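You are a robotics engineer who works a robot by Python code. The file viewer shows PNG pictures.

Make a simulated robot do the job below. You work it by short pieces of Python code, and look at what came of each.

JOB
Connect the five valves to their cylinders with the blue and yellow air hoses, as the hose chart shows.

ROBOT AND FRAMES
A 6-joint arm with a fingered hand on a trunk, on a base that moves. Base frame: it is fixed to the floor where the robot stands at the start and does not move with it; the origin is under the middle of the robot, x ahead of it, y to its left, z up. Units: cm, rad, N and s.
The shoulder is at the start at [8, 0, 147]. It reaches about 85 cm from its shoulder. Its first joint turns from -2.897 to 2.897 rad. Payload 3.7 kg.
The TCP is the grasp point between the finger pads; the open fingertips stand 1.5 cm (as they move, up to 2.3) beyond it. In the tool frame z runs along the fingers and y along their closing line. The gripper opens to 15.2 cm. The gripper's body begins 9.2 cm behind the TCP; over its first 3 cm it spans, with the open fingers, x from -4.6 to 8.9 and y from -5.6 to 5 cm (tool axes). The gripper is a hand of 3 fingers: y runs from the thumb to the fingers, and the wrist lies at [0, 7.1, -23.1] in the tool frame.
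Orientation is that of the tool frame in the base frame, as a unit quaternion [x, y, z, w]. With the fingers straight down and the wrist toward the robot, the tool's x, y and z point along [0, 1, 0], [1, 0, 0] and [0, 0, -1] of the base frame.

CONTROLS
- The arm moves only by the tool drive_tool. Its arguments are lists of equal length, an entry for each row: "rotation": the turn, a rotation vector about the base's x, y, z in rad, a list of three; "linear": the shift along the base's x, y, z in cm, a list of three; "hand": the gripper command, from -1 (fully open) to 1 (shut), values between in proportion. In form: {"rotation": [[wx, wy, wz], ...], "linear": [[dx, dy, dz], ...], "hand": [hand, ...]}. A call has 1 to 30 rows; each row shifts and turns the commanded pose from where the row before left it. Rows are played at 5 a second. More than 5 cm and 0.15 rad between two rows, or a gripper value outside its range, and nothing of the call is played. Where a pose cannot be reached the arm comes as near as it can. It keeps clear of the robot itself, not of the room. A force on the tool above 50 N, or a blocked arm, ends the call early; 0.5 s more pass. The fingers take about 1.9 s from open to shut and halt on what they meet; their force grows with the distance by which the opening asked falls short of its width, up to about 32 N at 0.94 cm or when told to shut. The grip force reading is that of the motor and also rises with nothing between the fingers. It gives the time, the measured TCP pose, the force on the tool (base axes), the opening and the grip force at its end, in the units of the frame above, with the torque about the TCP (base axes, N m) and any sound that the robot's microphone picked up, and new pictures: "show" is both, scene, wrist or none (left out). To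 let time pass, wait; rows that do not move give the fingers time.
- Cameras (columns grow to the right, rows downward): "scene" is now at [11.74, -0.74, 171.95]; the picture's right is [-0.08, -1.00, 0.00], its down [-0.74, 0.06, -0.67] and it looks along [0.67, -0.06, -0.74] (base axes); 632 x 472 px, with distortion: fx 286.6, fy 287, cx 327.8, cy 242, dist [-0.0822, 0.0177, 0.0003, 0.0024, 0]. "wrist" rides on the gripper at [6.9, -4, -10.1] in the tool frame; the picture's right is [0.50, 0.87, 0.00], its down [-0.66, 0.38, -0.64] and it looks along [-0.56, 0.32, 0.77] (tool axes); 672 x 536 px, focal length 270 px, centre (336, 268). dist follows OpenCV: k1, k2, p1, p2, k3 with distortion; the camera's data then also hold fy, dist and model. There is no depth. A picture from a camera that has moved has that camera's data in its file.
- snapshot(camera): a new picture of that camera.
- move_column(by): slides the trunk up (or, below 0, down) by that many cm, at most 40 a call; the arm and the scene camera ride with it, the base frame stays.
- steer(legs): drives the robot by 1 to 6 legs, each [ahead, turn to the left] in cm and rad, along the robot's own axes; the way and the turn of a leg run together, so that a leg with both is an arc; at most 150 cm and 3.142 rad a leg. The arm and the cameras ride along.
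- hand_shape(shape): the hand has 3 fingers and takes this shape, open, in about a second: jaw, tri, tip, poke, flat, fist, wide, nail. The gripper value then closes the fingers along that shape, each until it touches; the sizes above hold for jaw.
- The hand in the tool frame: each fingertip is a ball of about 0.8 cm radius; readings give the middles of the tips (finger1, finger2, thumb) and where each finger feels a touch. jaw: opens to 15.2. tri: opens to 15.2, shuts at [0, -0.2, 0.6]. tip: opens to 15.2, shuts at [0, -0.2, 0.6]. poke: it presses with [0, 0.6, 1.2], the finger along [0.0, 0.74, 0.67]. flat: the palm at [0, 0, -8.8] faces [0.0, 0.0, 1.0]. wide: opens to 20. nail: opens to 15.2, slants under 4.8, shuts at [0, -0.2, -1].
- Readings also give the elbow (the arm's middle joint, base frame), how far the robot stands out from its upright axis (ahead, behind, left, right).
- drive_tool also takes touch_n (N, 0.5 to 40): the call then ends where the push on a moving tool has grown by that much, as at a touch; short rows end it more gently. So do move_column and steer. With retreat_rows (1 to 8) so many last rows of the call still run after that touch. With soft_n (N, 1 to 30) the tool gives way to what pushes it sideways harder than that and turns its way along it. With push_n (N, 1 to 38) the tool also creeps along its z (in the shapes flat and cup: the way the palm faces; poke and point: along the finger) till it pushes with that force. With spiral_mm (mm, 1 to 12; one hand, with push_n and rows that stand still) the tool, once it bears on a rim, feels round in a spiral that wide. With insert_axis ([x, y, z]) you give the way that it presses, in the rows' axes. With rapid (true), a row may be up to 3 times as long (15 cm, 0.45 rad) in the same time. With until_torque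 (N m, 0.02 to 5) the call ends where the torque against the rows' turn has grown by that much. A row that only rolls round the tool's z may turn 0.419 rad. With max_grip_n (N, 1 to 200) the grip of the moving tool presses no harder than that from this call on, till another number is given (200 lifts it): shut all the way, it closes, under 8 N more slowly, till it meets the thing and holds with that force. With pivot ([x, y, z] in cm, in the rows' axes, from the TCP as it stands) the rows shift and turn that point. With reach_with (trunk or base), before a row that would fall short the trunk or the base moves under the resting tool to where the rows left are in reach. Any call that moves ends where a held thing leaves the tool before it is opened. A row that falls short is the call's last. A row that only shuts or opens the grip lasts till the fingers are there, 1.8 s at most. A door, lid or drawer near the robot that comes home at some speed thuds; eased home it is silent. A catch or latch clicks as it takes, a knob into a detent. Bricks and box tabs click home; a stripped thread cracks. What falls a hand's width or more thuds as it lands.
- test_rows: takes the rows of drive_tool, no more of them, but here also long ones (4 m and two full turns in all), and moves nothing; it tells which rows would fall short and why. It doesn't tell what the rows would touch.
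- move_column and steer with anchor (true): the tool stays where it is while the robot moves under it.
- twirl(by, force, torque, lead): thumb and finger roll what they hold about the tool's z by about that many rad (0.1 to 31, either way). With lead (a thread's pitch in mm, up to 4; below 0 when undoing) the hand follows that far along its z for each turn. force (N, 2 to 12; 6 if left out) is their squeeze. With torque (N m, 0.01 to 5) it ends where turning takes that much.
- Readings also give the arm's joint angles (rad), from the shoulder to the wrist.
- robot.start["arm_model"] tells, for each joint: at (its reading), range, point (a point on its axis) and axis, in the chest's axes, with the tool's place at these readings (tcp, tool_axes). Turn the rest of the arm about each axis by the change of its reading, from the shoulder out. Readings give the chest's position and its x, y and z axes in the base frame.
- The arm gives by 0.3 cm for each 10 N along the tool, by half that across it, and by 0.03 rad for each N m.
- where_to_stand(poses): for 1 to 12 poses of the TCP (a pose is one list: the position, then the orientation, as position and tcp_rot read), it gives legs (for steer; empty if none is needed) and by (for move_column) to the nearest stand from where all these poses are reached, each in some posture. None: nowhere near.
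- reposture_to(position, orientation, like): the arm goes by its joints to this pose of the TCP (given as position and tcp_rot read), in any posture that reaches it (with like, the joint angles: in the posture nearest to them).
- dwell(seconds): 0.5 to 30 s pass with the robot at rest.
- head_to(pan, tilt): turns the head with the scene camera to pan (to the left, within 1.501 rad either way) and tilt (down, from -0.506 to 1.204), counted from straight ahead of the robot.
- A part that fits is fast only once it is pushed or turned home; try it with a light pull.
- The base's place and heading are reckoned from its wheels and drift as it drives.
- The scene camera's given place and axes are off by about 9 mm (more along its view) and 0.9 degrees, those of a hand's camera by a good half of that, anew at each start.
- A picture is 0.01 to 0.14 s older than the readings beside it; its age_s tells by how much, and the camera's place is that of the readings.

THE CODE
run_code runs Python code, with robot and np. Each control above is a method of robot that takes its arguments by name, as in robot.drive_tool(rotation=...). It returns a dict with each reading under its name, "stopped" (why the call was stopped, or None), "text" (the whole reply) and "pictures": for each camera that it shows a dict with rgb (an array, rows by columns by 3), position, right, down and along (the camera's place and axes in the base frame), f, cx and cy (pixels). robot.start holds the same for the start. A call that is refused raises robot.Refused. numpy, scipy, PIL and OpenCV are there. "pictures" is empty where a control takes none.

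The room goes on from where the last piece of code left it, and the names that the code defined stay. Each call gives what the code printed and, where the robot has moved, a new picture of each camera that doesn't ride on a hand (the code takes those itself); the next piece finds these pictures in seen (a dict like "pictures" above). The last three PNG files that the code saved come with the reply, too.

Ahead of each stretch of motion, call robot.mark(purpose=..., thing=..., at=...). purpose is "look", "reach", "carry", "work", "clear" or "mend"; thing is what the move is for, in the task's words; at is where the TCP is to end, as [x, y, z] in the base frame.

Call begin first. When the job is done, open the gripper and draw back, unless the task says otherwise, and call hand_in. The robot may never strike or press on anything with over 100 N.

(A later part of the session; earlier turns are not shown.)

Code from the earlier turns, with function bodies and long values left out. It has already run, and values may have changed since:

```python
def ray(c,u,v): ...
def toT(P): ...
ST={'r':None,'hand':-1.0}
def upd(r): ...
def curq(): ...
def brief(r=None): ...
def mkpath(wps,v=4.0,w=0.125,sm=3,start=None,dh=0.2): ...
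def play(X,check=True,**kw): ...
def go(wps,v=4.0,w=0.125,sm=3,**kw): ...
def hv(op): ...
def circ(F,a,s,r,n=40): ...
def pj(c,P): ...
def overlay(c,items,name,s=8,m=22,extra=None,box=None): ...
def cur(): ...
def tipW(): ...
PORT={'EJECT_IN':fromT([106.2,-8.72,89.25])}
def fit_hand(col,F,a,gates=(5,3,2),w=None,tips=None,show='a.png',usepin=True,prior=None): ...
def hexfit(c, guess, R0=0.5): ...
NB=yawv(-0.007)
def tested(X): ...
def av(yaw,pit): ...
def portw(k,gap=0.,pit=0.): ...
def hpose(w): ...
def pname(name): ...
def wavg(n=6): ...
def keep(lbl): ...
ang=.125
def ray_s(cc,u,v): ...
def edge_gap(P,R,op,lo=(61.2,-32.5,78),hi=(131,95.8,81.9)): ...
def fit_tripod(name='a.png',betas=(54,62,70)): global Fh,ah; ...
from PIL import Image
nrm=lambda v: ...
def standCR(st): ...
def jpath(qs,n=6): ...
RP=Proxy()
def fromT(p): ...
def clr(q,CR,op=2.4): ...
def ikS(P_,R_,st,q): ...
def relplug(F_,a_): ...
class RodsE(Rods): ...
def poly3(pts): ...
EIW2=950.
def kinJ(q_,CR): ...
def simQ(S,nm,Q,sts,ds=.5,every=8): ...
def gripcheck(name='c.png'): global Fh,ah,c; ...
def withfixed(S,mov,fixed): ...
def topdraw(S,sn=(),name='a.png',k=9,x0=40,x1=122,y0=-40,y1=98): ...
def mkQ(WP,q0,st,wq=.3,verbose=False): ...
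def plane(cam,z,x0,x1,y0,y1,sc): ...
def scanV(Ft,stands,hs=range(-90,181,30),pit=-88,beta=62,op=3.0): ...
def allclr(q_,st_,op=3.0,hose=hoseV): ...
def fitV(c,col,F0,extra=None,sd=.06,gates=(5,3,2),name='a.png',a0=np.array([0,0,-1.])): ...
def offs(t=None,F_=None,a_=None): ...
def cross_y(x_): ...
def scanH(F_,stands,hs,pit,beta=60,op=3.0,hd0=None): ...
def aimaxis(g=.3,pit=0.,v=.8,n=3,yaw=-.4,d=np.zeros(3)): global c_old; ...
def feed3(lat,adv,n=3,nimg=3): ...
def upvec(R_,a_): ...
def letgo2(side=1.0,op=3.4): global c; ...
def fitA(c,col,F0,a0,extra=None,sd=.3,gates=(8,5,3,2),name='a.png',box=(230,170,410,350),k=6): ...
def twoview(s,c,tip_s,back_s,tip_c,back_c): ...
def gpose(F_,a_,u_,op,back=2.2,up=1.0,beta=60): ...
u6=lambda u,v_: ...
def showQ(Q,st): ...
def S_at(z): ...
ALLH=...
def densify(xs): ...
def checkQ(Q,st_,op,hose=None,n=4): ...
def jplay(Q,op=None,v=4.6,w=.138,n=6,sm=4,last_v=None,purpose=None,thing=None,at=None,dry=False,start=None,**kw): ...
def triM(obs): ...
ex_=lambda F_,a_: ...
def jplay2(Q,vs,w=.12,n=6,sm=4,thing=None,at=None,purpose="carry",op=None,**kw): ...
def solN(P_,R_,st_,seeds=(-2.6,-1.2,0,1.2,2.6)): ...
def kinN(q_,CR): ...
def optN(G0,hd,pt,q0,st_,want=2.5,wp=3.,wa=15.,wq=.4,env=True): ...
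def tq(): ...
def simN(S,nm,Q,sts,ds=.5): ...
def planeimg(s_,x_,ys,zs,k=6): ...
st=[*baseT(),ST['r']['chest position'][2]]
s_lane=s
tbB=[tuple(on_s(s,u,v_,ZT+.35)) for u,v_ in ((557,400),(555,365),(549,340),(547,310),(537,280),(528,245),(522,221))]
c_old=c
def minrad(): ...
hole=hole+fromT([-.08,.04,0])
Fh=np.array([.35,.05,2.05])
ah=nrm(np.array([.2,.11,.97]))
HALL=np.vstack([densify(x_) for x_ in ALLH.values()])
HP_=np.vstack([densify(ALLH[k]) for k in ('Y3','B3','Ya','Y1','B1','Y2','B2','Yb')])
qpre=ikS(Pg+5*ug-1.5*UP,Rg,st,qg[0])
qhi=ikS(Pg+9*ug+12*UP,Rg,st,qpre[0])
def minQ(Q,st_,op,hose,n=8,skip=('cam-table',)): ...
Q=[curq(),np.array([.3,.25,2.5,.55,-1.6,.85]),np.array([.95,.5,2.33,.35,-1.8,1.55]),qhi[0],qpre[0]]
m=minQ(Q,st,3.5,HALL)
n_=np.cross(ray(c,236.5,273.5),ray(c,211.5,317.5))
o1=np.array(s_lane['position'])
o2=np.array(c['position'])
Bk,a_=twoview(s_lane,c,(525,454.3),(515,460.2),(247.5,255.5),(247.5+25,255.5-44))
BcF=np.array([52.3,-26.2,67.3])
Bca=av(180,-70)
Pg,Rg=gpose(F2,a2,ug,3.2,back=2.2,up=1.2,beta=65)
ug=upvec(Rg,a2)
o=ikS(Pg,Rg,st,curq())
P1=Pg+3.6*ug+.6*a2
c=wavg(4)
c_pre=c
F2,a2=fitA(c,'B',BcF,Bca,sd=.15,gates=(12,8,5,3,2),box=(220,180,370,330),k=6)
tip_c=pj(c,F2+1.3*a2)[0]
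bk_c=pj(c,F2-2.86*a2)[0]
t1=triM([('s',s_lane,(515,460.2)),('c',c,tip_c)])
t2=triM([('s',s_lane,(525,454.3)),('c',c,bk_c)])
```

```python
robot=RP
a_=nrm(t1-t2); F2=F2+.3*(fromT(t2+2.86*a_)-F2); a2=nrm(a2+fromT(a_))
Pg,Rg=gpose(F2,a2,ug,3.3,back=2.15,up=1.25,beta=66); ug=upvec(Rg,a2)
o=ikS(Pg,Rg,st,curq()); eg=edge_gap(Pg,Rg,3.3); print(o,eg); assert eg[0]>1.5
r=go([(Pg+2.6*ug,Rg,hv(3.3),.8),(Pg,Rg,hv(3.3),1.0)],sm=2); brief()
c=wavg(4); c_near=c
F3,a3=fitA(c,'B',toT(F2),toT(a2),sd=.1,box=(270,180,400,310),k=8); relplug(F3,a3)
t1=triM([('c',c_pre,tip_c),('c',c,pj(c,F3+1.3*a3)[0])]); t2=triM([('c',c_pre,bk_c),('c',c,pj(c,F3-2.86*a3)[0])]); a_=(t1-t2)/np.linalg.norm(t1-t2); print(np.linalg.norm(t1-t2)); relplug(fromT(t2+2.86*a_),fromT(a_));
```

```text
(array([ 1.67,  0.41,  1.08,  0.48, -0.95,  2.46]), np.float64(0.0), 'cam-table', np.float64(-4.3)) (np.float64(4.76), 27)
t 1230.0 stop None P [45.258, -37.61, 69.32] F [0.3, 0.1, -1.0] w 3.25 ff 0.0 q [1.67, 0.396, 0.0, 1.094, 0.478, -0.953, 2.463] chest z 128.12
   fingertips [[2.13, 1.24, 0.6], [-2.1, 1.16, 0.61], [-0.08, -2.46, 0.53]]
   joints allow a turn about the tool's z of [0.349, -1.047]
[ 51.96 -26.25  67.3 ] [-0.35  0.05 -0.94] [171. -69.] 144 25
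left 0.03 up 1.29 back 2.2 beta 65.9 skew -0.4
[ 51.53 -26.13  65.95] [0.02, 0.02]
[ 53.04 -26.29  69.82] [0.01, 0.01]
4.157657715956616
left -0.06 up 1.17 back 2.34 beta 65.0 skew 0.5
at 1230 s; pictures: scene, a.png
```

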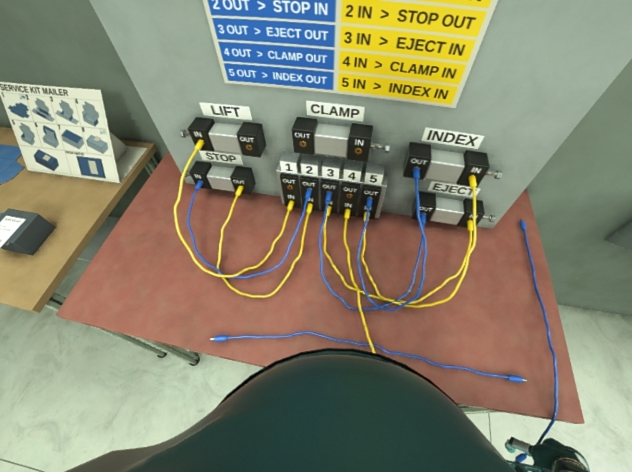

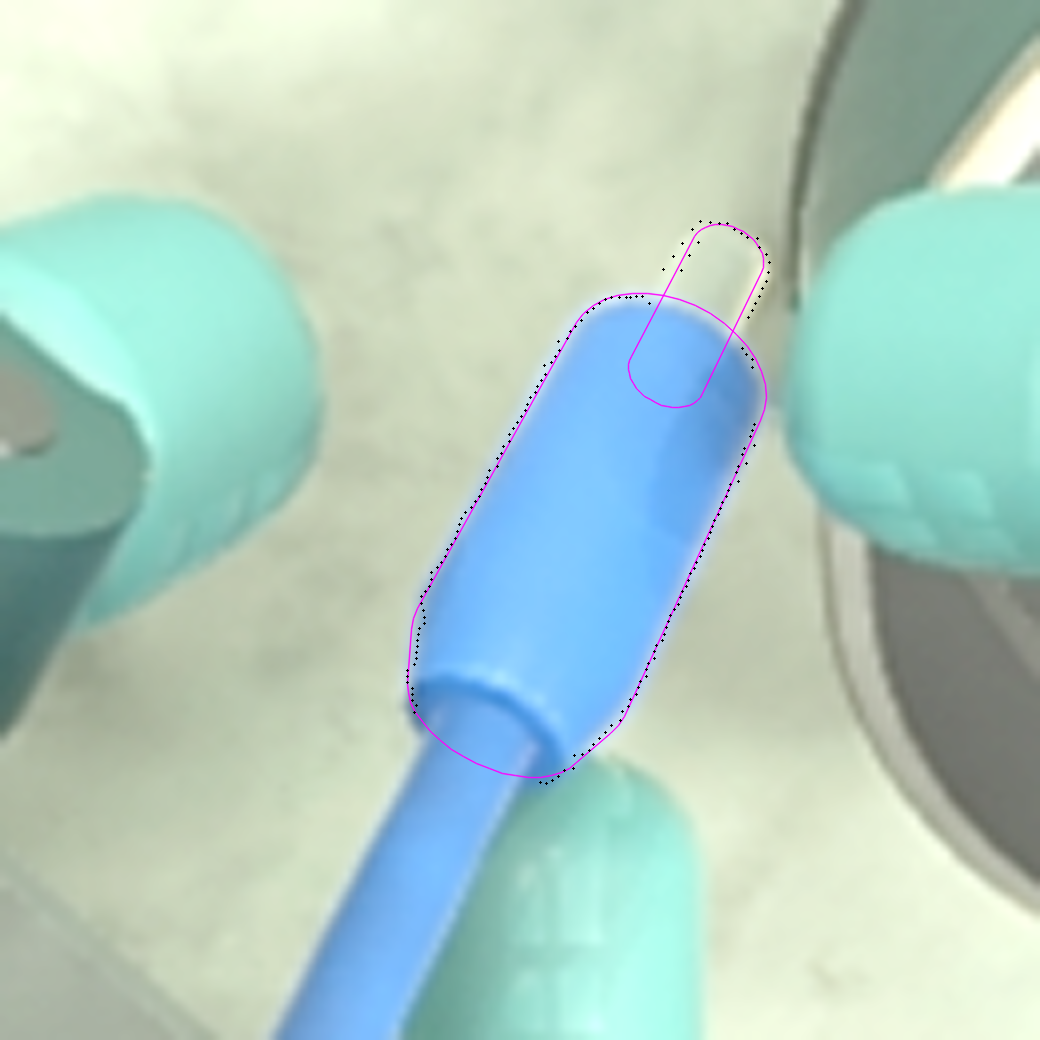

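```python
robot=RP
def close2(Ft,at,tgt=(-.15,1.03,2.33),op0=None):
    global c,c_old
    l_,u_,G=relplug(Ft,at); d=Ft-G; shift=l_*(d@l_-tgt[0])+u_*(d@u_-tgt[1])+at*(d@at-tgt[2]); print('shift',toT(shift))
    r=upd(robot.drive_tool(rotation=[[0,0,0]]*3,linear=[list(shift),[0,0,0],[0,0,0]],hand=[ST['hand'],hv(2.3),hv(1.6)],max_grip_n=14)); ST['hand']=hv(1.6); brief(); tq()
    c=wavg(4); c_old=c; fit_tripod(betas=(64,72,80)); keep('tripod'); print(offs(),((Fh-np.array(ST['r']['fingertips']))@ah).round(2))
COL='B'; CURP='1OUT'
close2(fromT(t2+2.86*a_),nrm(a3+fromT(a_)))
```

```text
left -0.05 up 1.18 back 2.33 beta 65.5 skew 0.1
shift [-0.15 -0.1   0.05]
t 1231.7 stop None P [45.141, -37.802, 69.57] F [0.19, 0.4, 0.6] w 1.75 ff 7.0 q [1.674, 0.401, 0.0, 1.091, 0.482, -0.955, 2.457] chest z 128.12
   mean force [0.06, -0.08, 0.12]
   fingertips [[0.94, 0.59, 0.45], [-1.11, 0.62, 0.45], [0.03, -1.44, 0.5]]
   touch [[0.54, 0.29, 0.64], [-0.56, 0.18, 0.46], [-0.05, -0.86, 0.39]]
   joints allow a turn about the tool's z of [0.349, -1.047]
rad [1.11 1.27 1.44] dir [[-0.4, -0.3, 0.19], [0.55, -0.44, 0.01], [-0.08, 0.58, -0.11]] ff 7.0
inhand F [0.28 0.1  2.18] a [0.23 0.15 0.96] beta 74.0 lat -1.1 d [1.27 1.26 1.27] back [1.44 1.9  1.91] n 50 14 rms 0.4
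d23 2.35 offset(touch) 0.24 offset(fit) 0.46 top 1.11 True
world [ 52.34 -26.49  67.35] [162.96 -77.19]
[0.46 0.65 0.77] [1.44 1.9  1.91]
at 1232 s; pictures: scene, a.png
```

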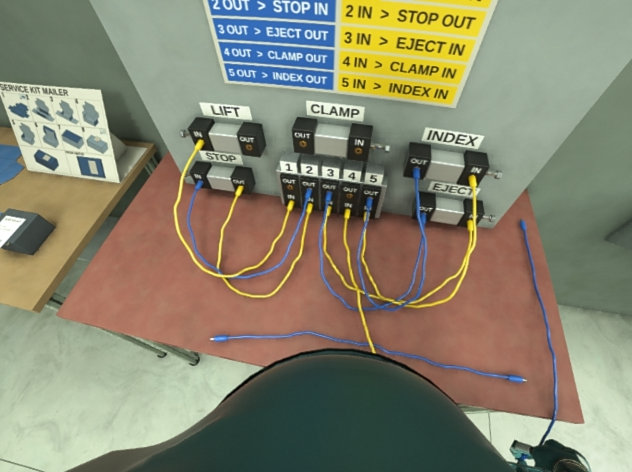

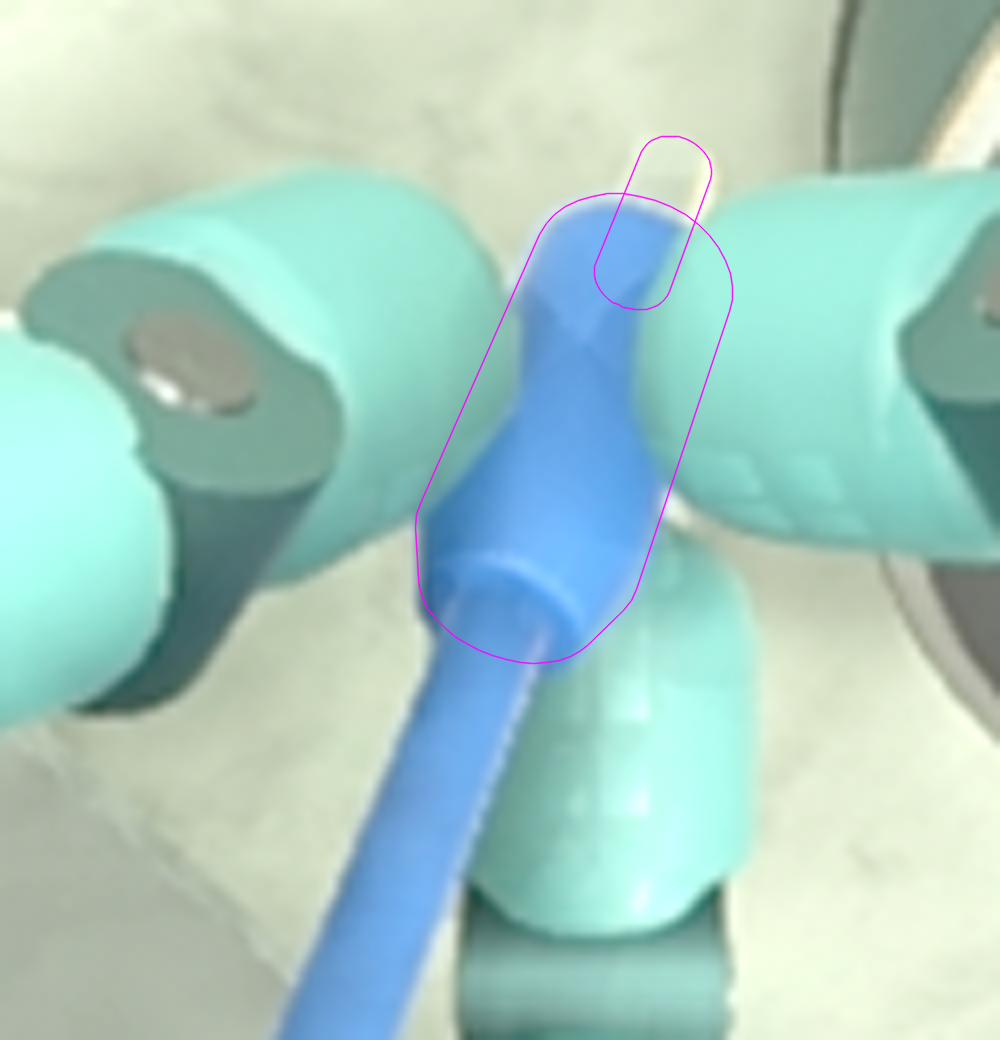

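```python
robot=RP
q0=curq(); G,a_,ro=kinJ(q0,standCR(st)); print(G,ang(a_),ro)
Bc0=poly3([G+2*a_,G-.9*a_,(55,-26.6,76),(58,-27,80.5),(61.8,-27.4,82.4)]+tbB[1:])
WP=[((46,-27,81),-180,-48),((45.5,-28,96),-172,-12),((57,-29,121),-145,18),((75,-29,145),-102,40),((79,-25,168),-74,50)]
Q1=mkQ(WP,q0,st,wq=.3)
WP2=[((85,-5,176),-35,52),((89,27,175),5,52),((76,59,168),48,50),((57,72,163),73,50),((49,74,148),77,46),((52,74,136),67,42)]
Q2=mkQ(WP2,Q1[-1],st,wq=.3)
WP3=[((66,73,124),48,36),((84,69,113),20,24),((91,56,106),2,14),((95,46,97),-3,5)]
Q3=mkQ(WP3,Q2[-1],st,wq=.3)
Pe,Re=hpose(portw('1OUT',3.8,0)+[-.4,.6,1.,0,0]); Q3.append(ikS(Pe,Re,st,Q3[-1])[0])
showQ(Q1+Q2[1:]+Q3[1:],st)
S45=RodsE({'Bc':Bc0,'B4':ALLH['B4']},fixed=('B4',),eiw=EIW2); S45.clamp('BcL',G+2*a_,a_)
for i in range(20): S45.step()
sn=simQ(S45,'BcL',Q1,[st]*len(Q1)); sn2=simQ(S45,'BcL',Q2,[st]*len(Q2))
S46=withfixed(S45,['Bc'],{k:ALLH[k] for k in ('B4','Y3','B3','Ya')}); sn3=simQ(S46,'BcL',Q3,[st]*len(Q3))
print(minQ(Q1,st,1.3,HP_),minQ(Q2,st,1.3,HP_),minQ(Q3[:-1],st,1.3,HP_),minQ(Q3[-2:],st,1.3,HP_))
o=[]
for i in range(3):
    for t in np.linspace(0,1,6)[1:]:
        G,a_,_=kinJ(Q2[i]*(1-t)+Q2[i+1]*t,standCR(st)); tl=G-2.5*a_*[1,1,0]-[0,0,70.5]
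        d=np.linalg.norm(HP_[:,:2]-tl[:2],axis=1); m_=d<7; o.append(round(float(tl[2]-HP_[m_,2].max()),1) if m_.any() else None)
print(o); topdraw(S46,sn+sn2+sn3)
```

```text
[ 52.92 -26.46  69.36] [162.78 -77.18] -16.145493137783326
[ 1.67  0.4   1.09  0.48 -0.96  2.46] [ 53. -26.  69.] [163. -77.] -16 [7.6, 4.5]
[ 1.56  0.37  1.55 -0.08 -1.31  2.52] [ 46. -27.  81.] [-179.  -48.] 0 [12.3, 9.5]
[ 1.3   0.45  1.69 -0.66 -1.5   2.28] [ 46. -28.  96.] [-172.  -12.] 2 [12.9, 16.0]
[ 1.    0.62  1.99 -0.91 -1.52  1.57] [ 57. -29. 121.] [-146.   19.] 2 [16.4, 34.1]
[ 0.85  1.02  2.01 -0.5  -1.49  0.9 ] [ 75. -29. 145.] [-106.   41.] -5 [27.3, 51.7]
[ 0.94  1.58  1.74 -0.01 -1.64  0.71] [ 79. -25. 168.] [-80.  51.] -9 [42.8, 70.9]
[ 0.87  1.82  1.81  0.66 -1.77  1.01] [ 85.  -5. 176.] [-41.  54.] -5 [43.0, 77.4]
[ 0.15  1.85  1.93  0.77 -1.86  1.19] [ 89.  27. 175.] [ 4. 53.] -3 [43.5, 76.7]
[-0.7   1.6   2.02  0.74 -1.74  1.15] [ 76.  59. 168.] [49. 51.] 3 [42.9, 70.2]
[-1.24  1.42  2.03  0.61 -1.65  0.98] [ 57.  72. 163.] [73. 51.] 1 [40.4, 65.3]
[-1.47  1.02  2.29  0.45 -1.63  0.94] [ 49.  74. 148.] [78. 46.] 1 [27.9, 53.3]
[-1.57  0.67  2.39  0.08 -1.47  0.85] [ 52.  74. 136.] [65. 42.] -3 [19.4, 43.8]
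[-1.4   0.41  2.29 -0.14 -1.24  0.92] [ 66.  73. 124.] [46. 35.] -8 [13.2, 33.8]
[-1.13  0.39  1.97 -0.32 -1.08  1.22] [ 84.  69. 113.] [19. 24.] -6 [11.8, 25.0]
[-0.94  0.25  2.05 -0.37 -1.17  1.41] [ 91.  56. 106.] [ 1. 14.] -4 [10.0, 20.1]
[-0.69  0.1   2.03 -0.19 -1.1   1.37] [95. 46. 97.] [-5.  6.] -6 [8.7, 12.2]
[-0.43  0.1   1.94  0.24 -1.03  1.1 ] [99. 43. 93.] [-0.  0.] 0 [8.1, 9.2]
1 [ 46. -27.  81.] [-179.  -48.] load [ 40.   6. -38. 223. -54.] tail [114.4 -28.7  82.5] [3. 1.]
2 [ 46. -28.  96.] [-172.  -12.] load [-11.   5. -47. 223. -41.] tail [111.4 -29.   82.5] [3. 1.]
3 [ 57. -29. 121.] [-146.   19.] load [-29.   8. -55. 243. -49.] tail [105.7 -29.5  82.6] [-3.  2.]
4 [ 75. -29. 145.] [-106.   41.] load [-49.   8. -59. 254. -46.] tail [ 97.6 -28.9  82.5] [ -9. -35.]
5 [ 79. -25. 168.] [-80.  51.] load [-291.   -9. -185.  404.  -29.] tail [ 78.7 -22.7  98.7] [-86. -90.]
1 [ 85.  -5. 176.] [-41.  54.] load [-67.  -1. -54. 206.   6.] tail [ 83.2  -4.5 106.6] [-92. -89.]
2 [ 89.  27. 175.] [ 4. 53.] load [-67.  -2. -50. 193.   8.] tail [ 86.7  25.6 105.7] [-76. -89.]
3 [ 76.  59. 168.] [49. 51.] load [-66.  -2. -52. 200.   8.] tail [75.2 55.8 98.9] [-45. -89.]
4 [ 57.  72. 163.] [73. 51.] load [-65.  -2. -52. 200.   8.] tail [57.6 68.7 93.7] [-22. -89.]
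5 [ 49.  74. 148.] [78. 46.] load [-64.  -1. -58. 226.   6.] tail [49.1 70.9 79.1] [  8. -89.]
6 [ 52.  74. 136.] [65. 42.] load [-58.   0. -61. 241.  -2.] tail [50.1 71.1 67.1] [135. -90.]
1 [ 66.  73. 124.] [46. 35.] load [-55.   2. -66. 267. -11.] tail [60.9 70.5 55.4] [126. -90.]
2 [ 84.  69. 113.] [19. 24.] load [-53.  13. -65. 263. -63.] tail [58.8 70.3 51.3] [173. -89.]
3 [ 91.  56. 106.] [ 1. 14.] load [ -65.   23.  -59.  202. -100.] tail [57.8 69.7 53.2] [148. -88.]
4 [95. 46. 97.] [-5.  6.] load [ -56.   26.  -50.  174. -120.] tail [57.  67.2 54.7] [142. -87.]
5 [99. 43. 93.] [-0.  0.] load [ -65.   31.  -48.  149. -132.] tail [56.2 63.6 57.2] [147. -86.]
[ 4.5 12.7] [19.4 30.3] [6.6 7.3] [2.4 1.5]
[None, None, None, None, 6.2, 5.0, 2.4, 3.5, 15.4, 15.3, 13.2, 12.6, 13.9, 14.8, 14.4]
at 1232 s; pictures: a.png
```

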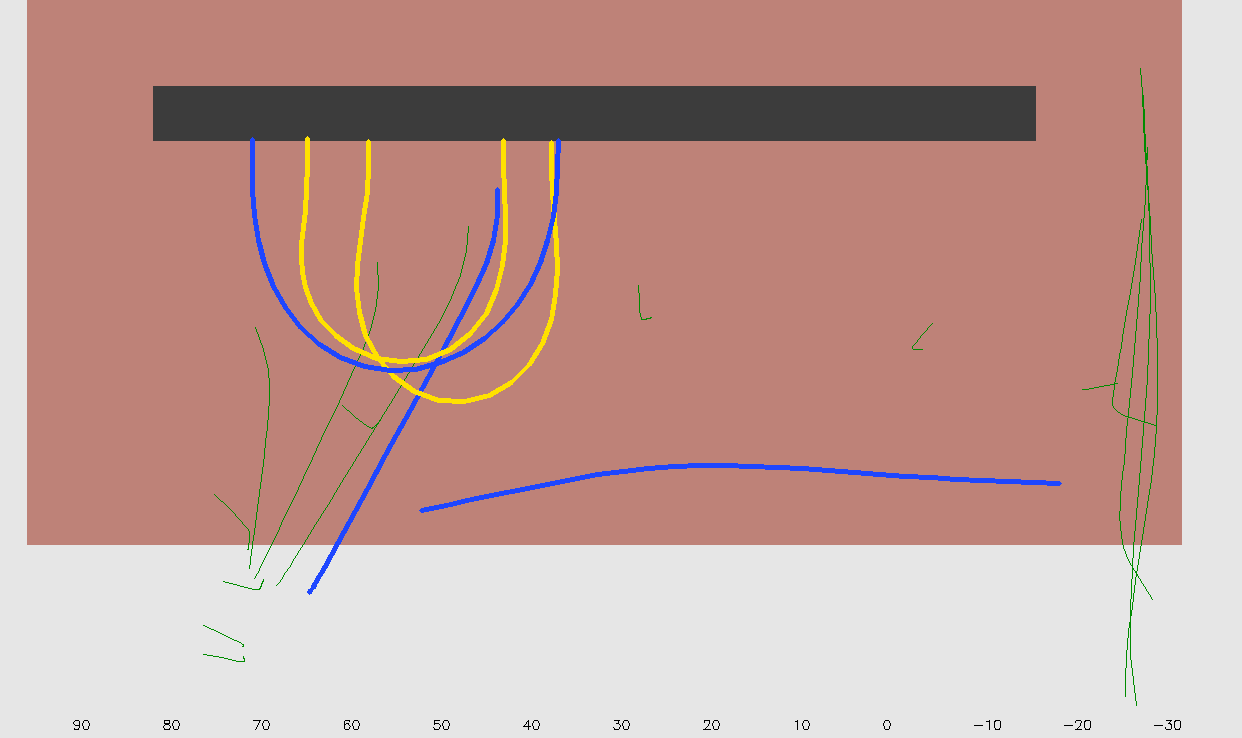

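```python
robot=RP
AT=hpose(portw('1OUT',-1.3))[0]; ST['hand']=1.
r=jplay2(Q1[:4],[2.2,3.2,4],thing=pname('1OUT'),at=AT); tq()
if not r['stopped'] and minrad()>1.0:
    r=jplay2([curq()]+Q1[4:]+Q2[1:3],[3.8,3.,3.2,3.8],thing=pname('1OUT'),at=AT); tq()
    if not r['stopped'] and minrad()>.95:
        r=jplay2([curq()]+Q2[3:],[3.8,3.5,3.,3.],thing=pname('1OUT'),at=AT); tq()
gripcheck(); print(offs())
```

```text
rows 22
t 1236.6 stop None P [48.973, -40.849, 120.82] F [-0.6, -0.01, 0.7] w 1.65 ff 13.7 q [1.0, 0.623, 0.0, 1.988, -0.918, -1.522, 1.587] chest z 128.12
   fingertips [[0.86, 0.46, 0.35], [-0.96, 0.62, 0.32], [-0.01, -1.45, 0.48]]
   touch [[0.47, 0.25, 0.54], [-0.6, 0.27, 0.37], [-0.04, -0.92, 0.36]]
   joints allow a turn about the tool's z of [1.047, -0.698]
rad [0.98 1.14 1.45] dir [[-0.39, -0.21, 0.19], [0.36, -0.35, 0.05], [-0.03, 0.53, -0.12]] ff 13.7
inhand F [0.26 0.11 2.15] a [0.16 0.17 0.97] beta 77.0 lat -4.0 d [1.09 1.24 1.25] back [1.59 1.88 1.93] n 37 14 rms 0.38
d23 2.28 offset(touch) 0.19 offset(fit) 0.49 top 0.98 True
[0.49 0.54 0.73]
at 1237 s; pictures: scene, c.png, a.png
```

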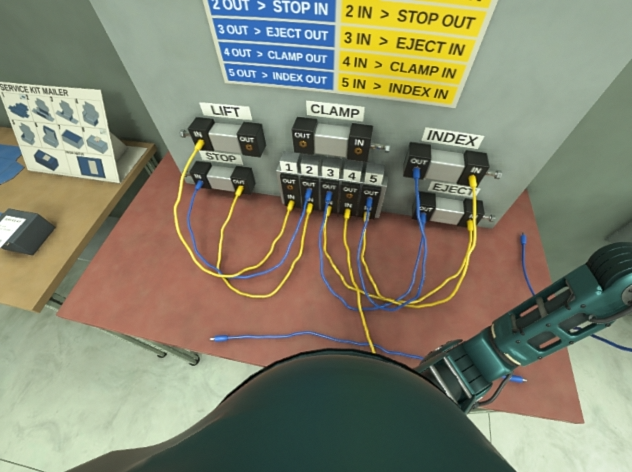

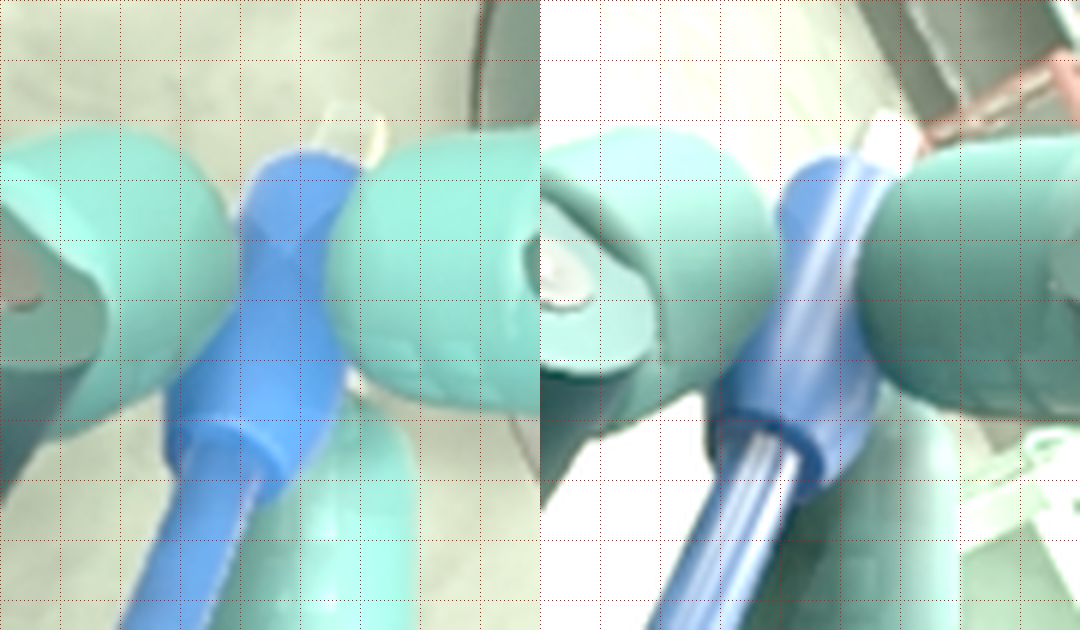

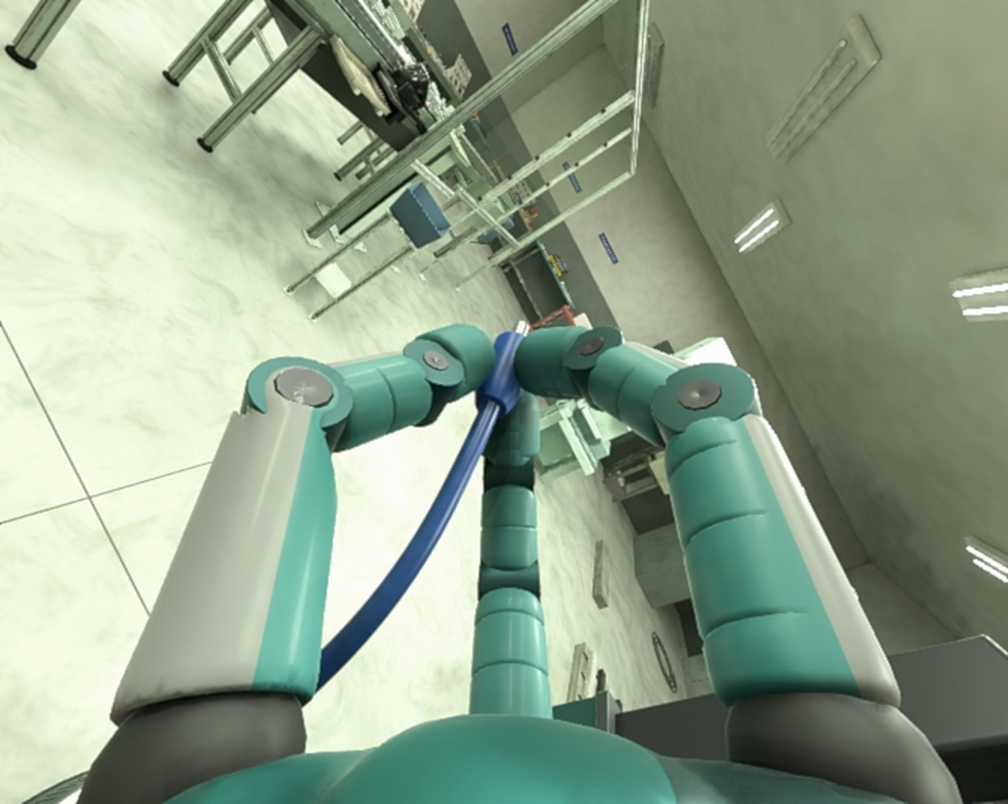

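```python
robot=RP
c_old=c
r=jplay2([curq()]+Q1[4:]+Q2[1:3],[3.8,3.,3.2,3.8],thing=pname('1OUT'),at=AT); tq()
if not r['stopped'] and minrad()>.82:
    r=jplay2([curq()]+Q2[3:],[3.8,3.5,3.,3.],thing=pname('1OUT'),at=AT); tq()
gripcheck(); print(offs())
```

```text
rows 35
t 1248.2 stop None P [92.485, 6.11, 174.71] F [-0.1, -0.2, -0.7] w 1.66 ff 14.4 q [0.164, 1.847, 0.0, 1.93, 0.785, -1.85, 1.189] chest z 128.12
   fingertips [[0.96, 0.47, 0.43], [-0.96, 0.62, 0.32], [0.04, -1.43, 0.58]]
   touch [[0.52, 0.23, 0.51], [-0.6, 0.19, 0.44], [-0.01, -0.85, 0.38]]
   joints allow a turn about the tool's z of [2.094, -0.175]
rad [1.07 1.14 1.43] dir [[-0.44, -0.24, 0.08], [0.36, -0.43, 0.12], [-0.05, 0.58, -0.2]] ff 14.4
rows 30
t 1255.0 stop None P [66.897, 59.925, 136.27] F [0.11, -0.6, -1.3] w 1.7 ff 14.1 q [-1.569, 0.679, 0.0, 2.389, 0.082, -1.48, 0.852] chest z 128.12
   fingertips [[0.97, 0.61, 0.35], [-0.96, 0.62, 0.32], [0.02, -1.46, 0.43]]
   touch [[0.52, 0.24, 0.49], [-0.59, 0.16, 0.39], [-0.05, -0.94, 0.46]]
   joints allow a turn about the tool's z of [1.571, -4.363]
rad [1.15 1.14 1.46] dir [[-0.45, -0.37, 0.14], [0.37, -0.46, 0.07], [-0.07, 0.52, 0.03]] ff 14.1
inhand F [0.16 0.02 2.2 ] a [0.08 0.11 0.99] beta 82.6 lat -3.2 d [1.24 1.25 1.27] back [1.7  1.89 1.93] n 38 9 rms 0.52
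d23 2.3 offset(touch) 0.14 offset(fit) 0.52 top 1.15 True
[0.52 0.55 0.8 ]
at 1255 s; pictures: scene, c.png, a.png
```

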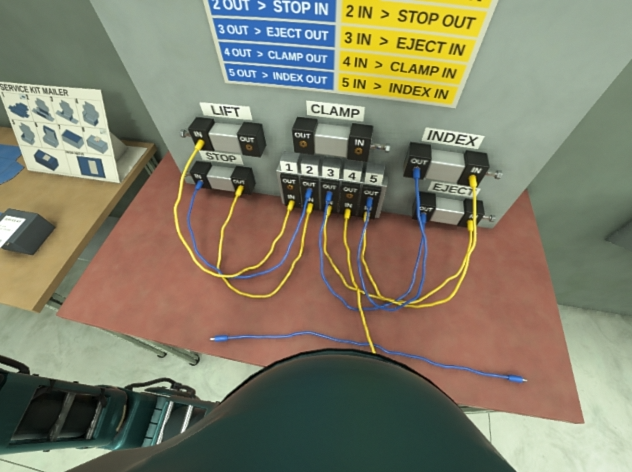

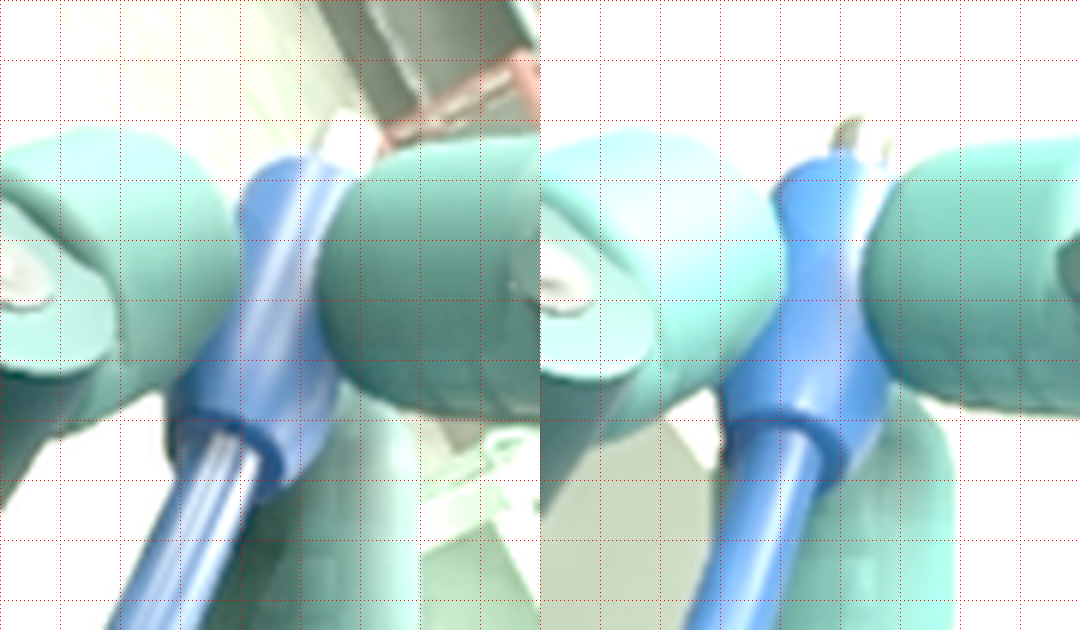

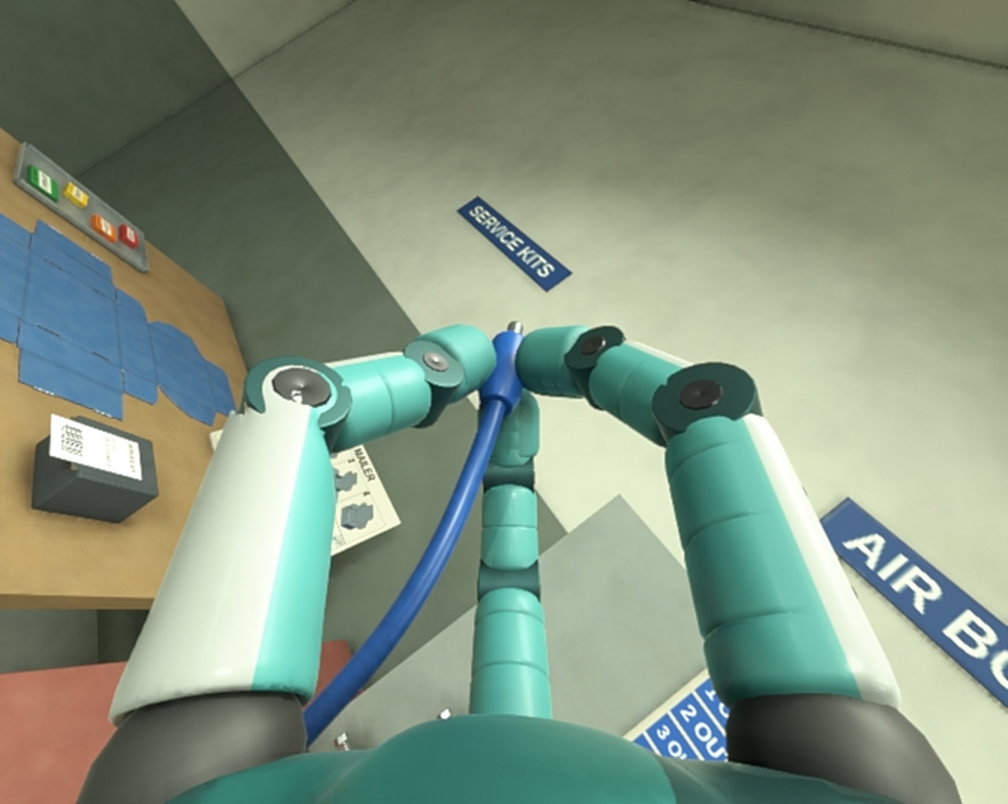

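```python
robot=RP
Q3[0]=curq(); Pe,Re=hpose(portw('1OUT',3.8,-2)+[-.4,.3,1.,0,0]); Q3[-1]=ikS(Pe,Re,st,Q3[-2])[0]
m1,m2=minQ(Q3[:-1],st,1.3,HP_),minQ(Q3[-2:],st,1.3,HP_); print(m1,m2); assert m1.min()>3 and m2[0]>1.5
r=jplay2(Q3,[3.2,3.5,3.2,2.8,1.8],w=.125,thing=pname('1OUT'),at=AT); tq()
def lookat(port,dx=-.42,R0=.9):
    global hole,c,Fh,ah
    hole=PORT[port]+dx*NB
    c=wavg(5); Fh,ah=fit_hand(COL,Fh,ah,show=None,gates=(5,3,2),prior=.25); hole=hexfit(c,hole,R0); P,R=cur(); print('hole',toT(hole),toT(hole-PORT[port]),'tip-hole',toT(tipW()-hole),'axis',toT(R@ah)); keep('look')
    overlay(c,[(P+R@Fh,R@ah)],'a.png',8,box=(290,150,415,290),extra=[circ(hole,NB,0,.31),circ(hole,NB,0,.45)])
    Image.fromarray(c['rgb']).resize((1008,804),Image.LANCZOS).save('b.png')
lookat('1OUT')
```

```text
[6.6 7.3] [2.5 0.8]
rows 29
t 1264.9 stop None P [105.45, 18.978, 93.35] F [-0.72, 1.29, -0.2] w 1.69 ff 13.6 q [-0.412, 0.038, 0.0, 1.911, 0.293, -0.864, 0.963] chest z 128.12
   fingertips [[0.97, 0.61, 0.35], [-0.96, 0.62, 0.32], [0.02, -1.46, 0.43]]
   touch [[0.47, 0.29, 0.47], [-0.61, 0.22, 0.44], [0.04, -0.82, 0.36]]
   joints allow a turn about the tool's z of [0.698, -4.712]
rad [1.15 1.14 1.46] dir [[-0.5, -0.32, 0.12], [0.35, -0.4, 0.12], [0.02, 0.64, -0.07]] ff 13.6
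inhand F [ 0.13 -0.03  2.1 ] a [0.08 0.1  0.99] beta 83.3 lat -2.7 d [1.26 1.26 1.26] back [1.61 1.79 1.81] n 26 14 rms 0.24
hole [106.    41.95  92.28] [-0.42 -0.1   0.14] tip-hole [-4.37  0.65  0.8 ] axis [ 1.    0.   -0.04]
at 1265 s; pictures: scene, a.png, b.png
```

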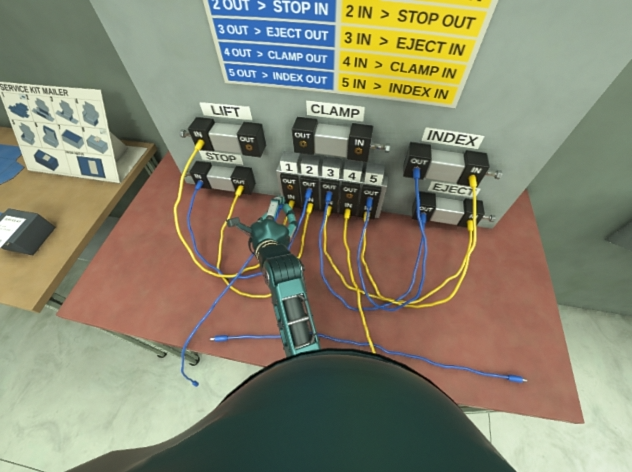

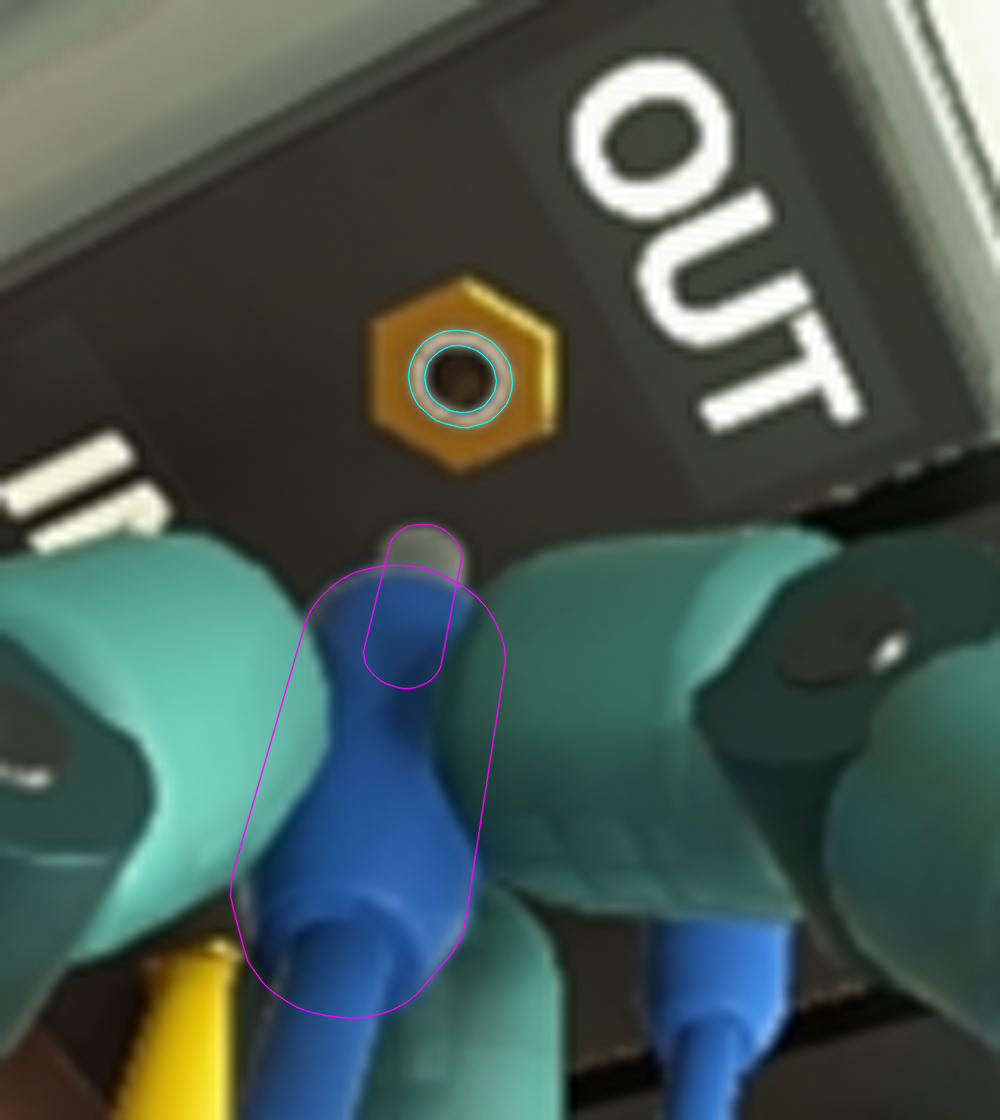

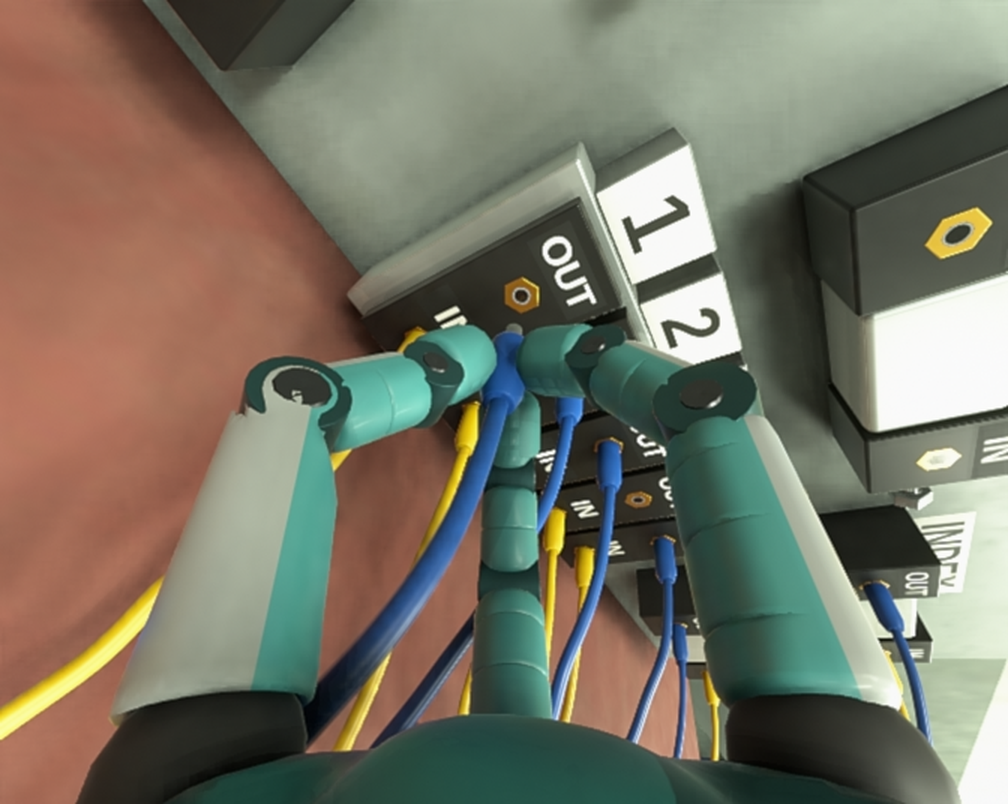

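```python
robot=RP
aimaxis(.3,-1.5); tq()
```

```text
t 1268.9 stop None P [109.192, 17.379, 92.53] F [0.4, 0.11, -0.6] w 1.55 ff 14.0 q [-0.349, 0.126, 0.0, 1.754, 0.377, -0.798, 0.857] chest z 128.12
   fingertips [[0.97, 0.61, 0.35], [-0.96, 0.62, 0.32], [0.02, -1.38, 0.46]]
   touch [[0.44, 0.16, 0.54], [-0.58, 0.28, 0.33], [-0.01, -0.92, 0.54]]
   joints allow a turn about the tool's z of [0.698, -4.538]
inhand F [0.06 0.04 2.24] a [0.07 0.13 0.99] beta 82.8 lat -4.2 d [1.31 1.21 1.19] back [1.73 1.9  1.94] n 33 0 rms 0.24
t 1268.9 hole [106.    41.89  92.34] px [343.76 215.53] tip-hole [-0.16 -0.11 -0.05] px [-0.14  3.44] axis [ 1.   -0.04 -0.02] F [ 0.36  0.2  -0.6 ]
d23 2.23 offset(touch) 0.17 offset(fit) 0.43 top 1.15 True
[0.44 0.59 0.81]
rad [1.15 1.14 1.38] dir [[-0.53, -0.45, 0.19], [0.38, -0.34, 0.01], [-0.03, 0.46, 0.08]] ff 14.0
at 1269 s; pictures: scene, a.png
```

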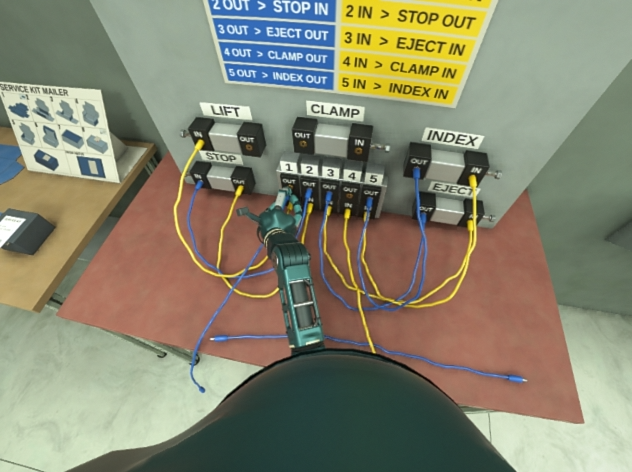

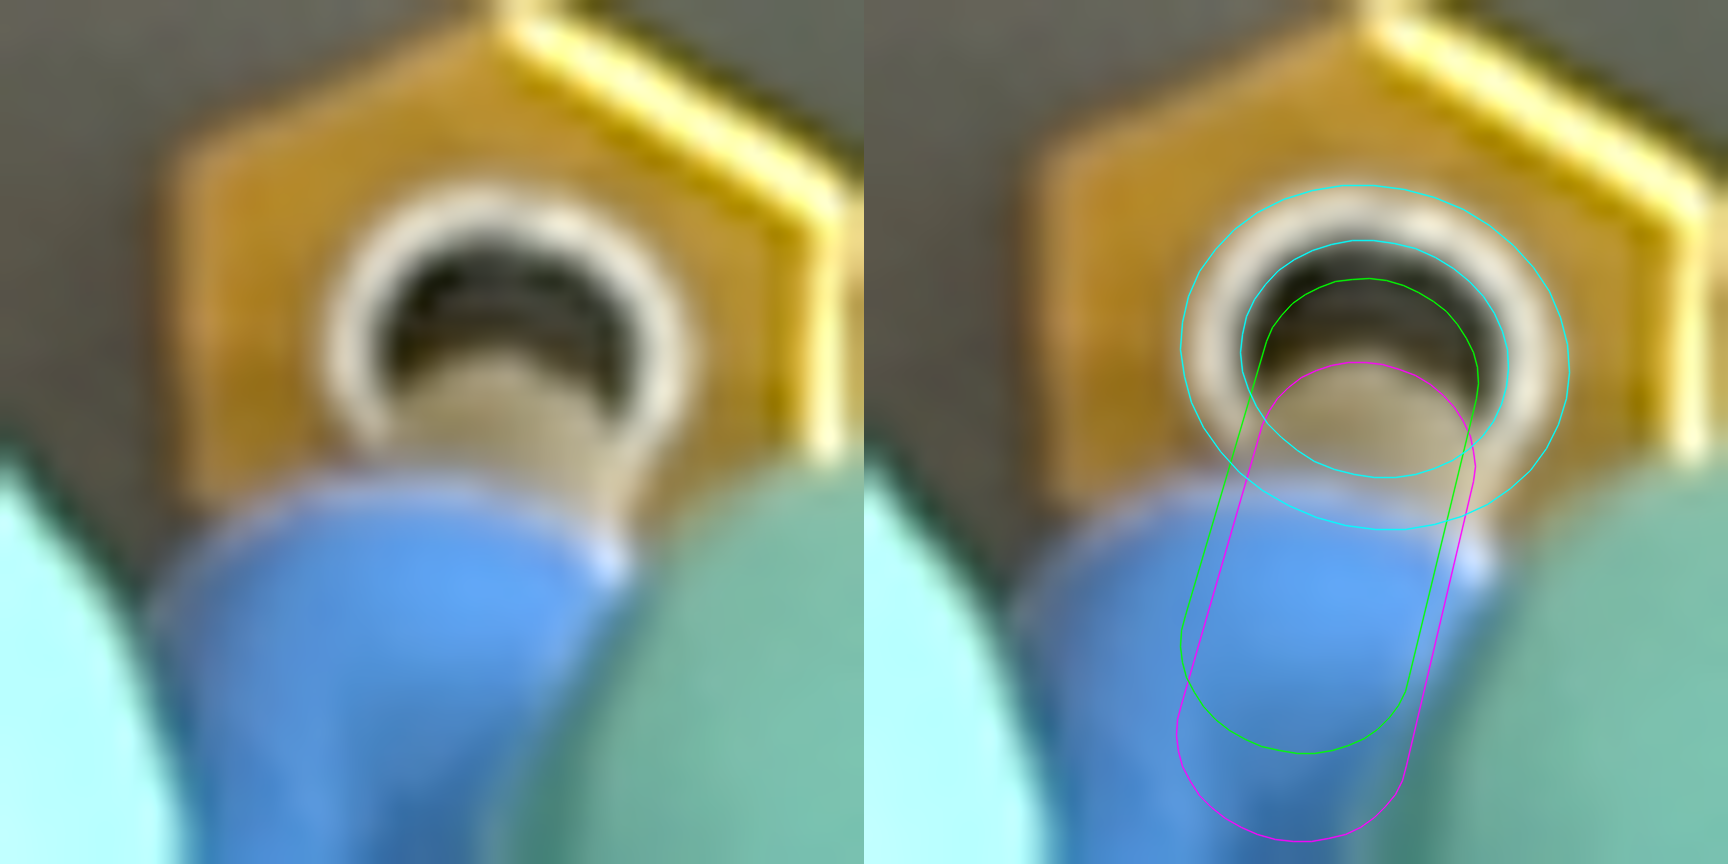

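```python
robot=RP
robot.mark(purpose="work",thing="feed in: "+pname(CURP),at=(cur()[0]+1.6*NB).tolist())
feed3((.05,.01),.6); tq()
```

```text
t 1270.4 stop None P [109.862, 17.409, 92.68] F [-1.92, 1.47, 0.2] w 1.55 ff 14.2 q [-0.346, 0.141, 0.0, 1.733, 0.384, -0.794, 0.85] chest z 128.06
   fingertips [[0.97, 0.61, 0.35], [-0.96, 0.62, 0.32], [0.02, -1.38, 0.46]]
   touch [[0.57, 0.24, 0.54], [-0.57, 0.19, 0.42], [0.04, -0.89, 0.58]]
   joints allow a turn about the tool's z of [0.698, -4.538]
inhand F [0.06 0.04 2.24] a [0.08 0.13 0.99] beta 82.2 lat -4.1 d [1.33 1.19 1.19] back [1.72 1.91 1.95] n 32 0 rms 0.23
t 1270.4 hole [106.    41.97  92.42] px [344.08 221.98] tip-hole [ 0.38 -0.01 -0.08] px [-0.26 -3.08] axis [ 1.   -0.03 -0.01] F [-2.2   0.99  0.2 ]
d23 2.23 offset(touch) 0.18 offset(fit) 0.41 top 1.15 True
[0.41 0.61 0.82]
rad [1.15 1.14 1.38] dir [[-0.4, -0.37, 0.19], [0.39, -0.43, 0.1], [0.02, 0.49, 0.12]] ff 14.2
at 1271 s; pictures: scene, a.png
```

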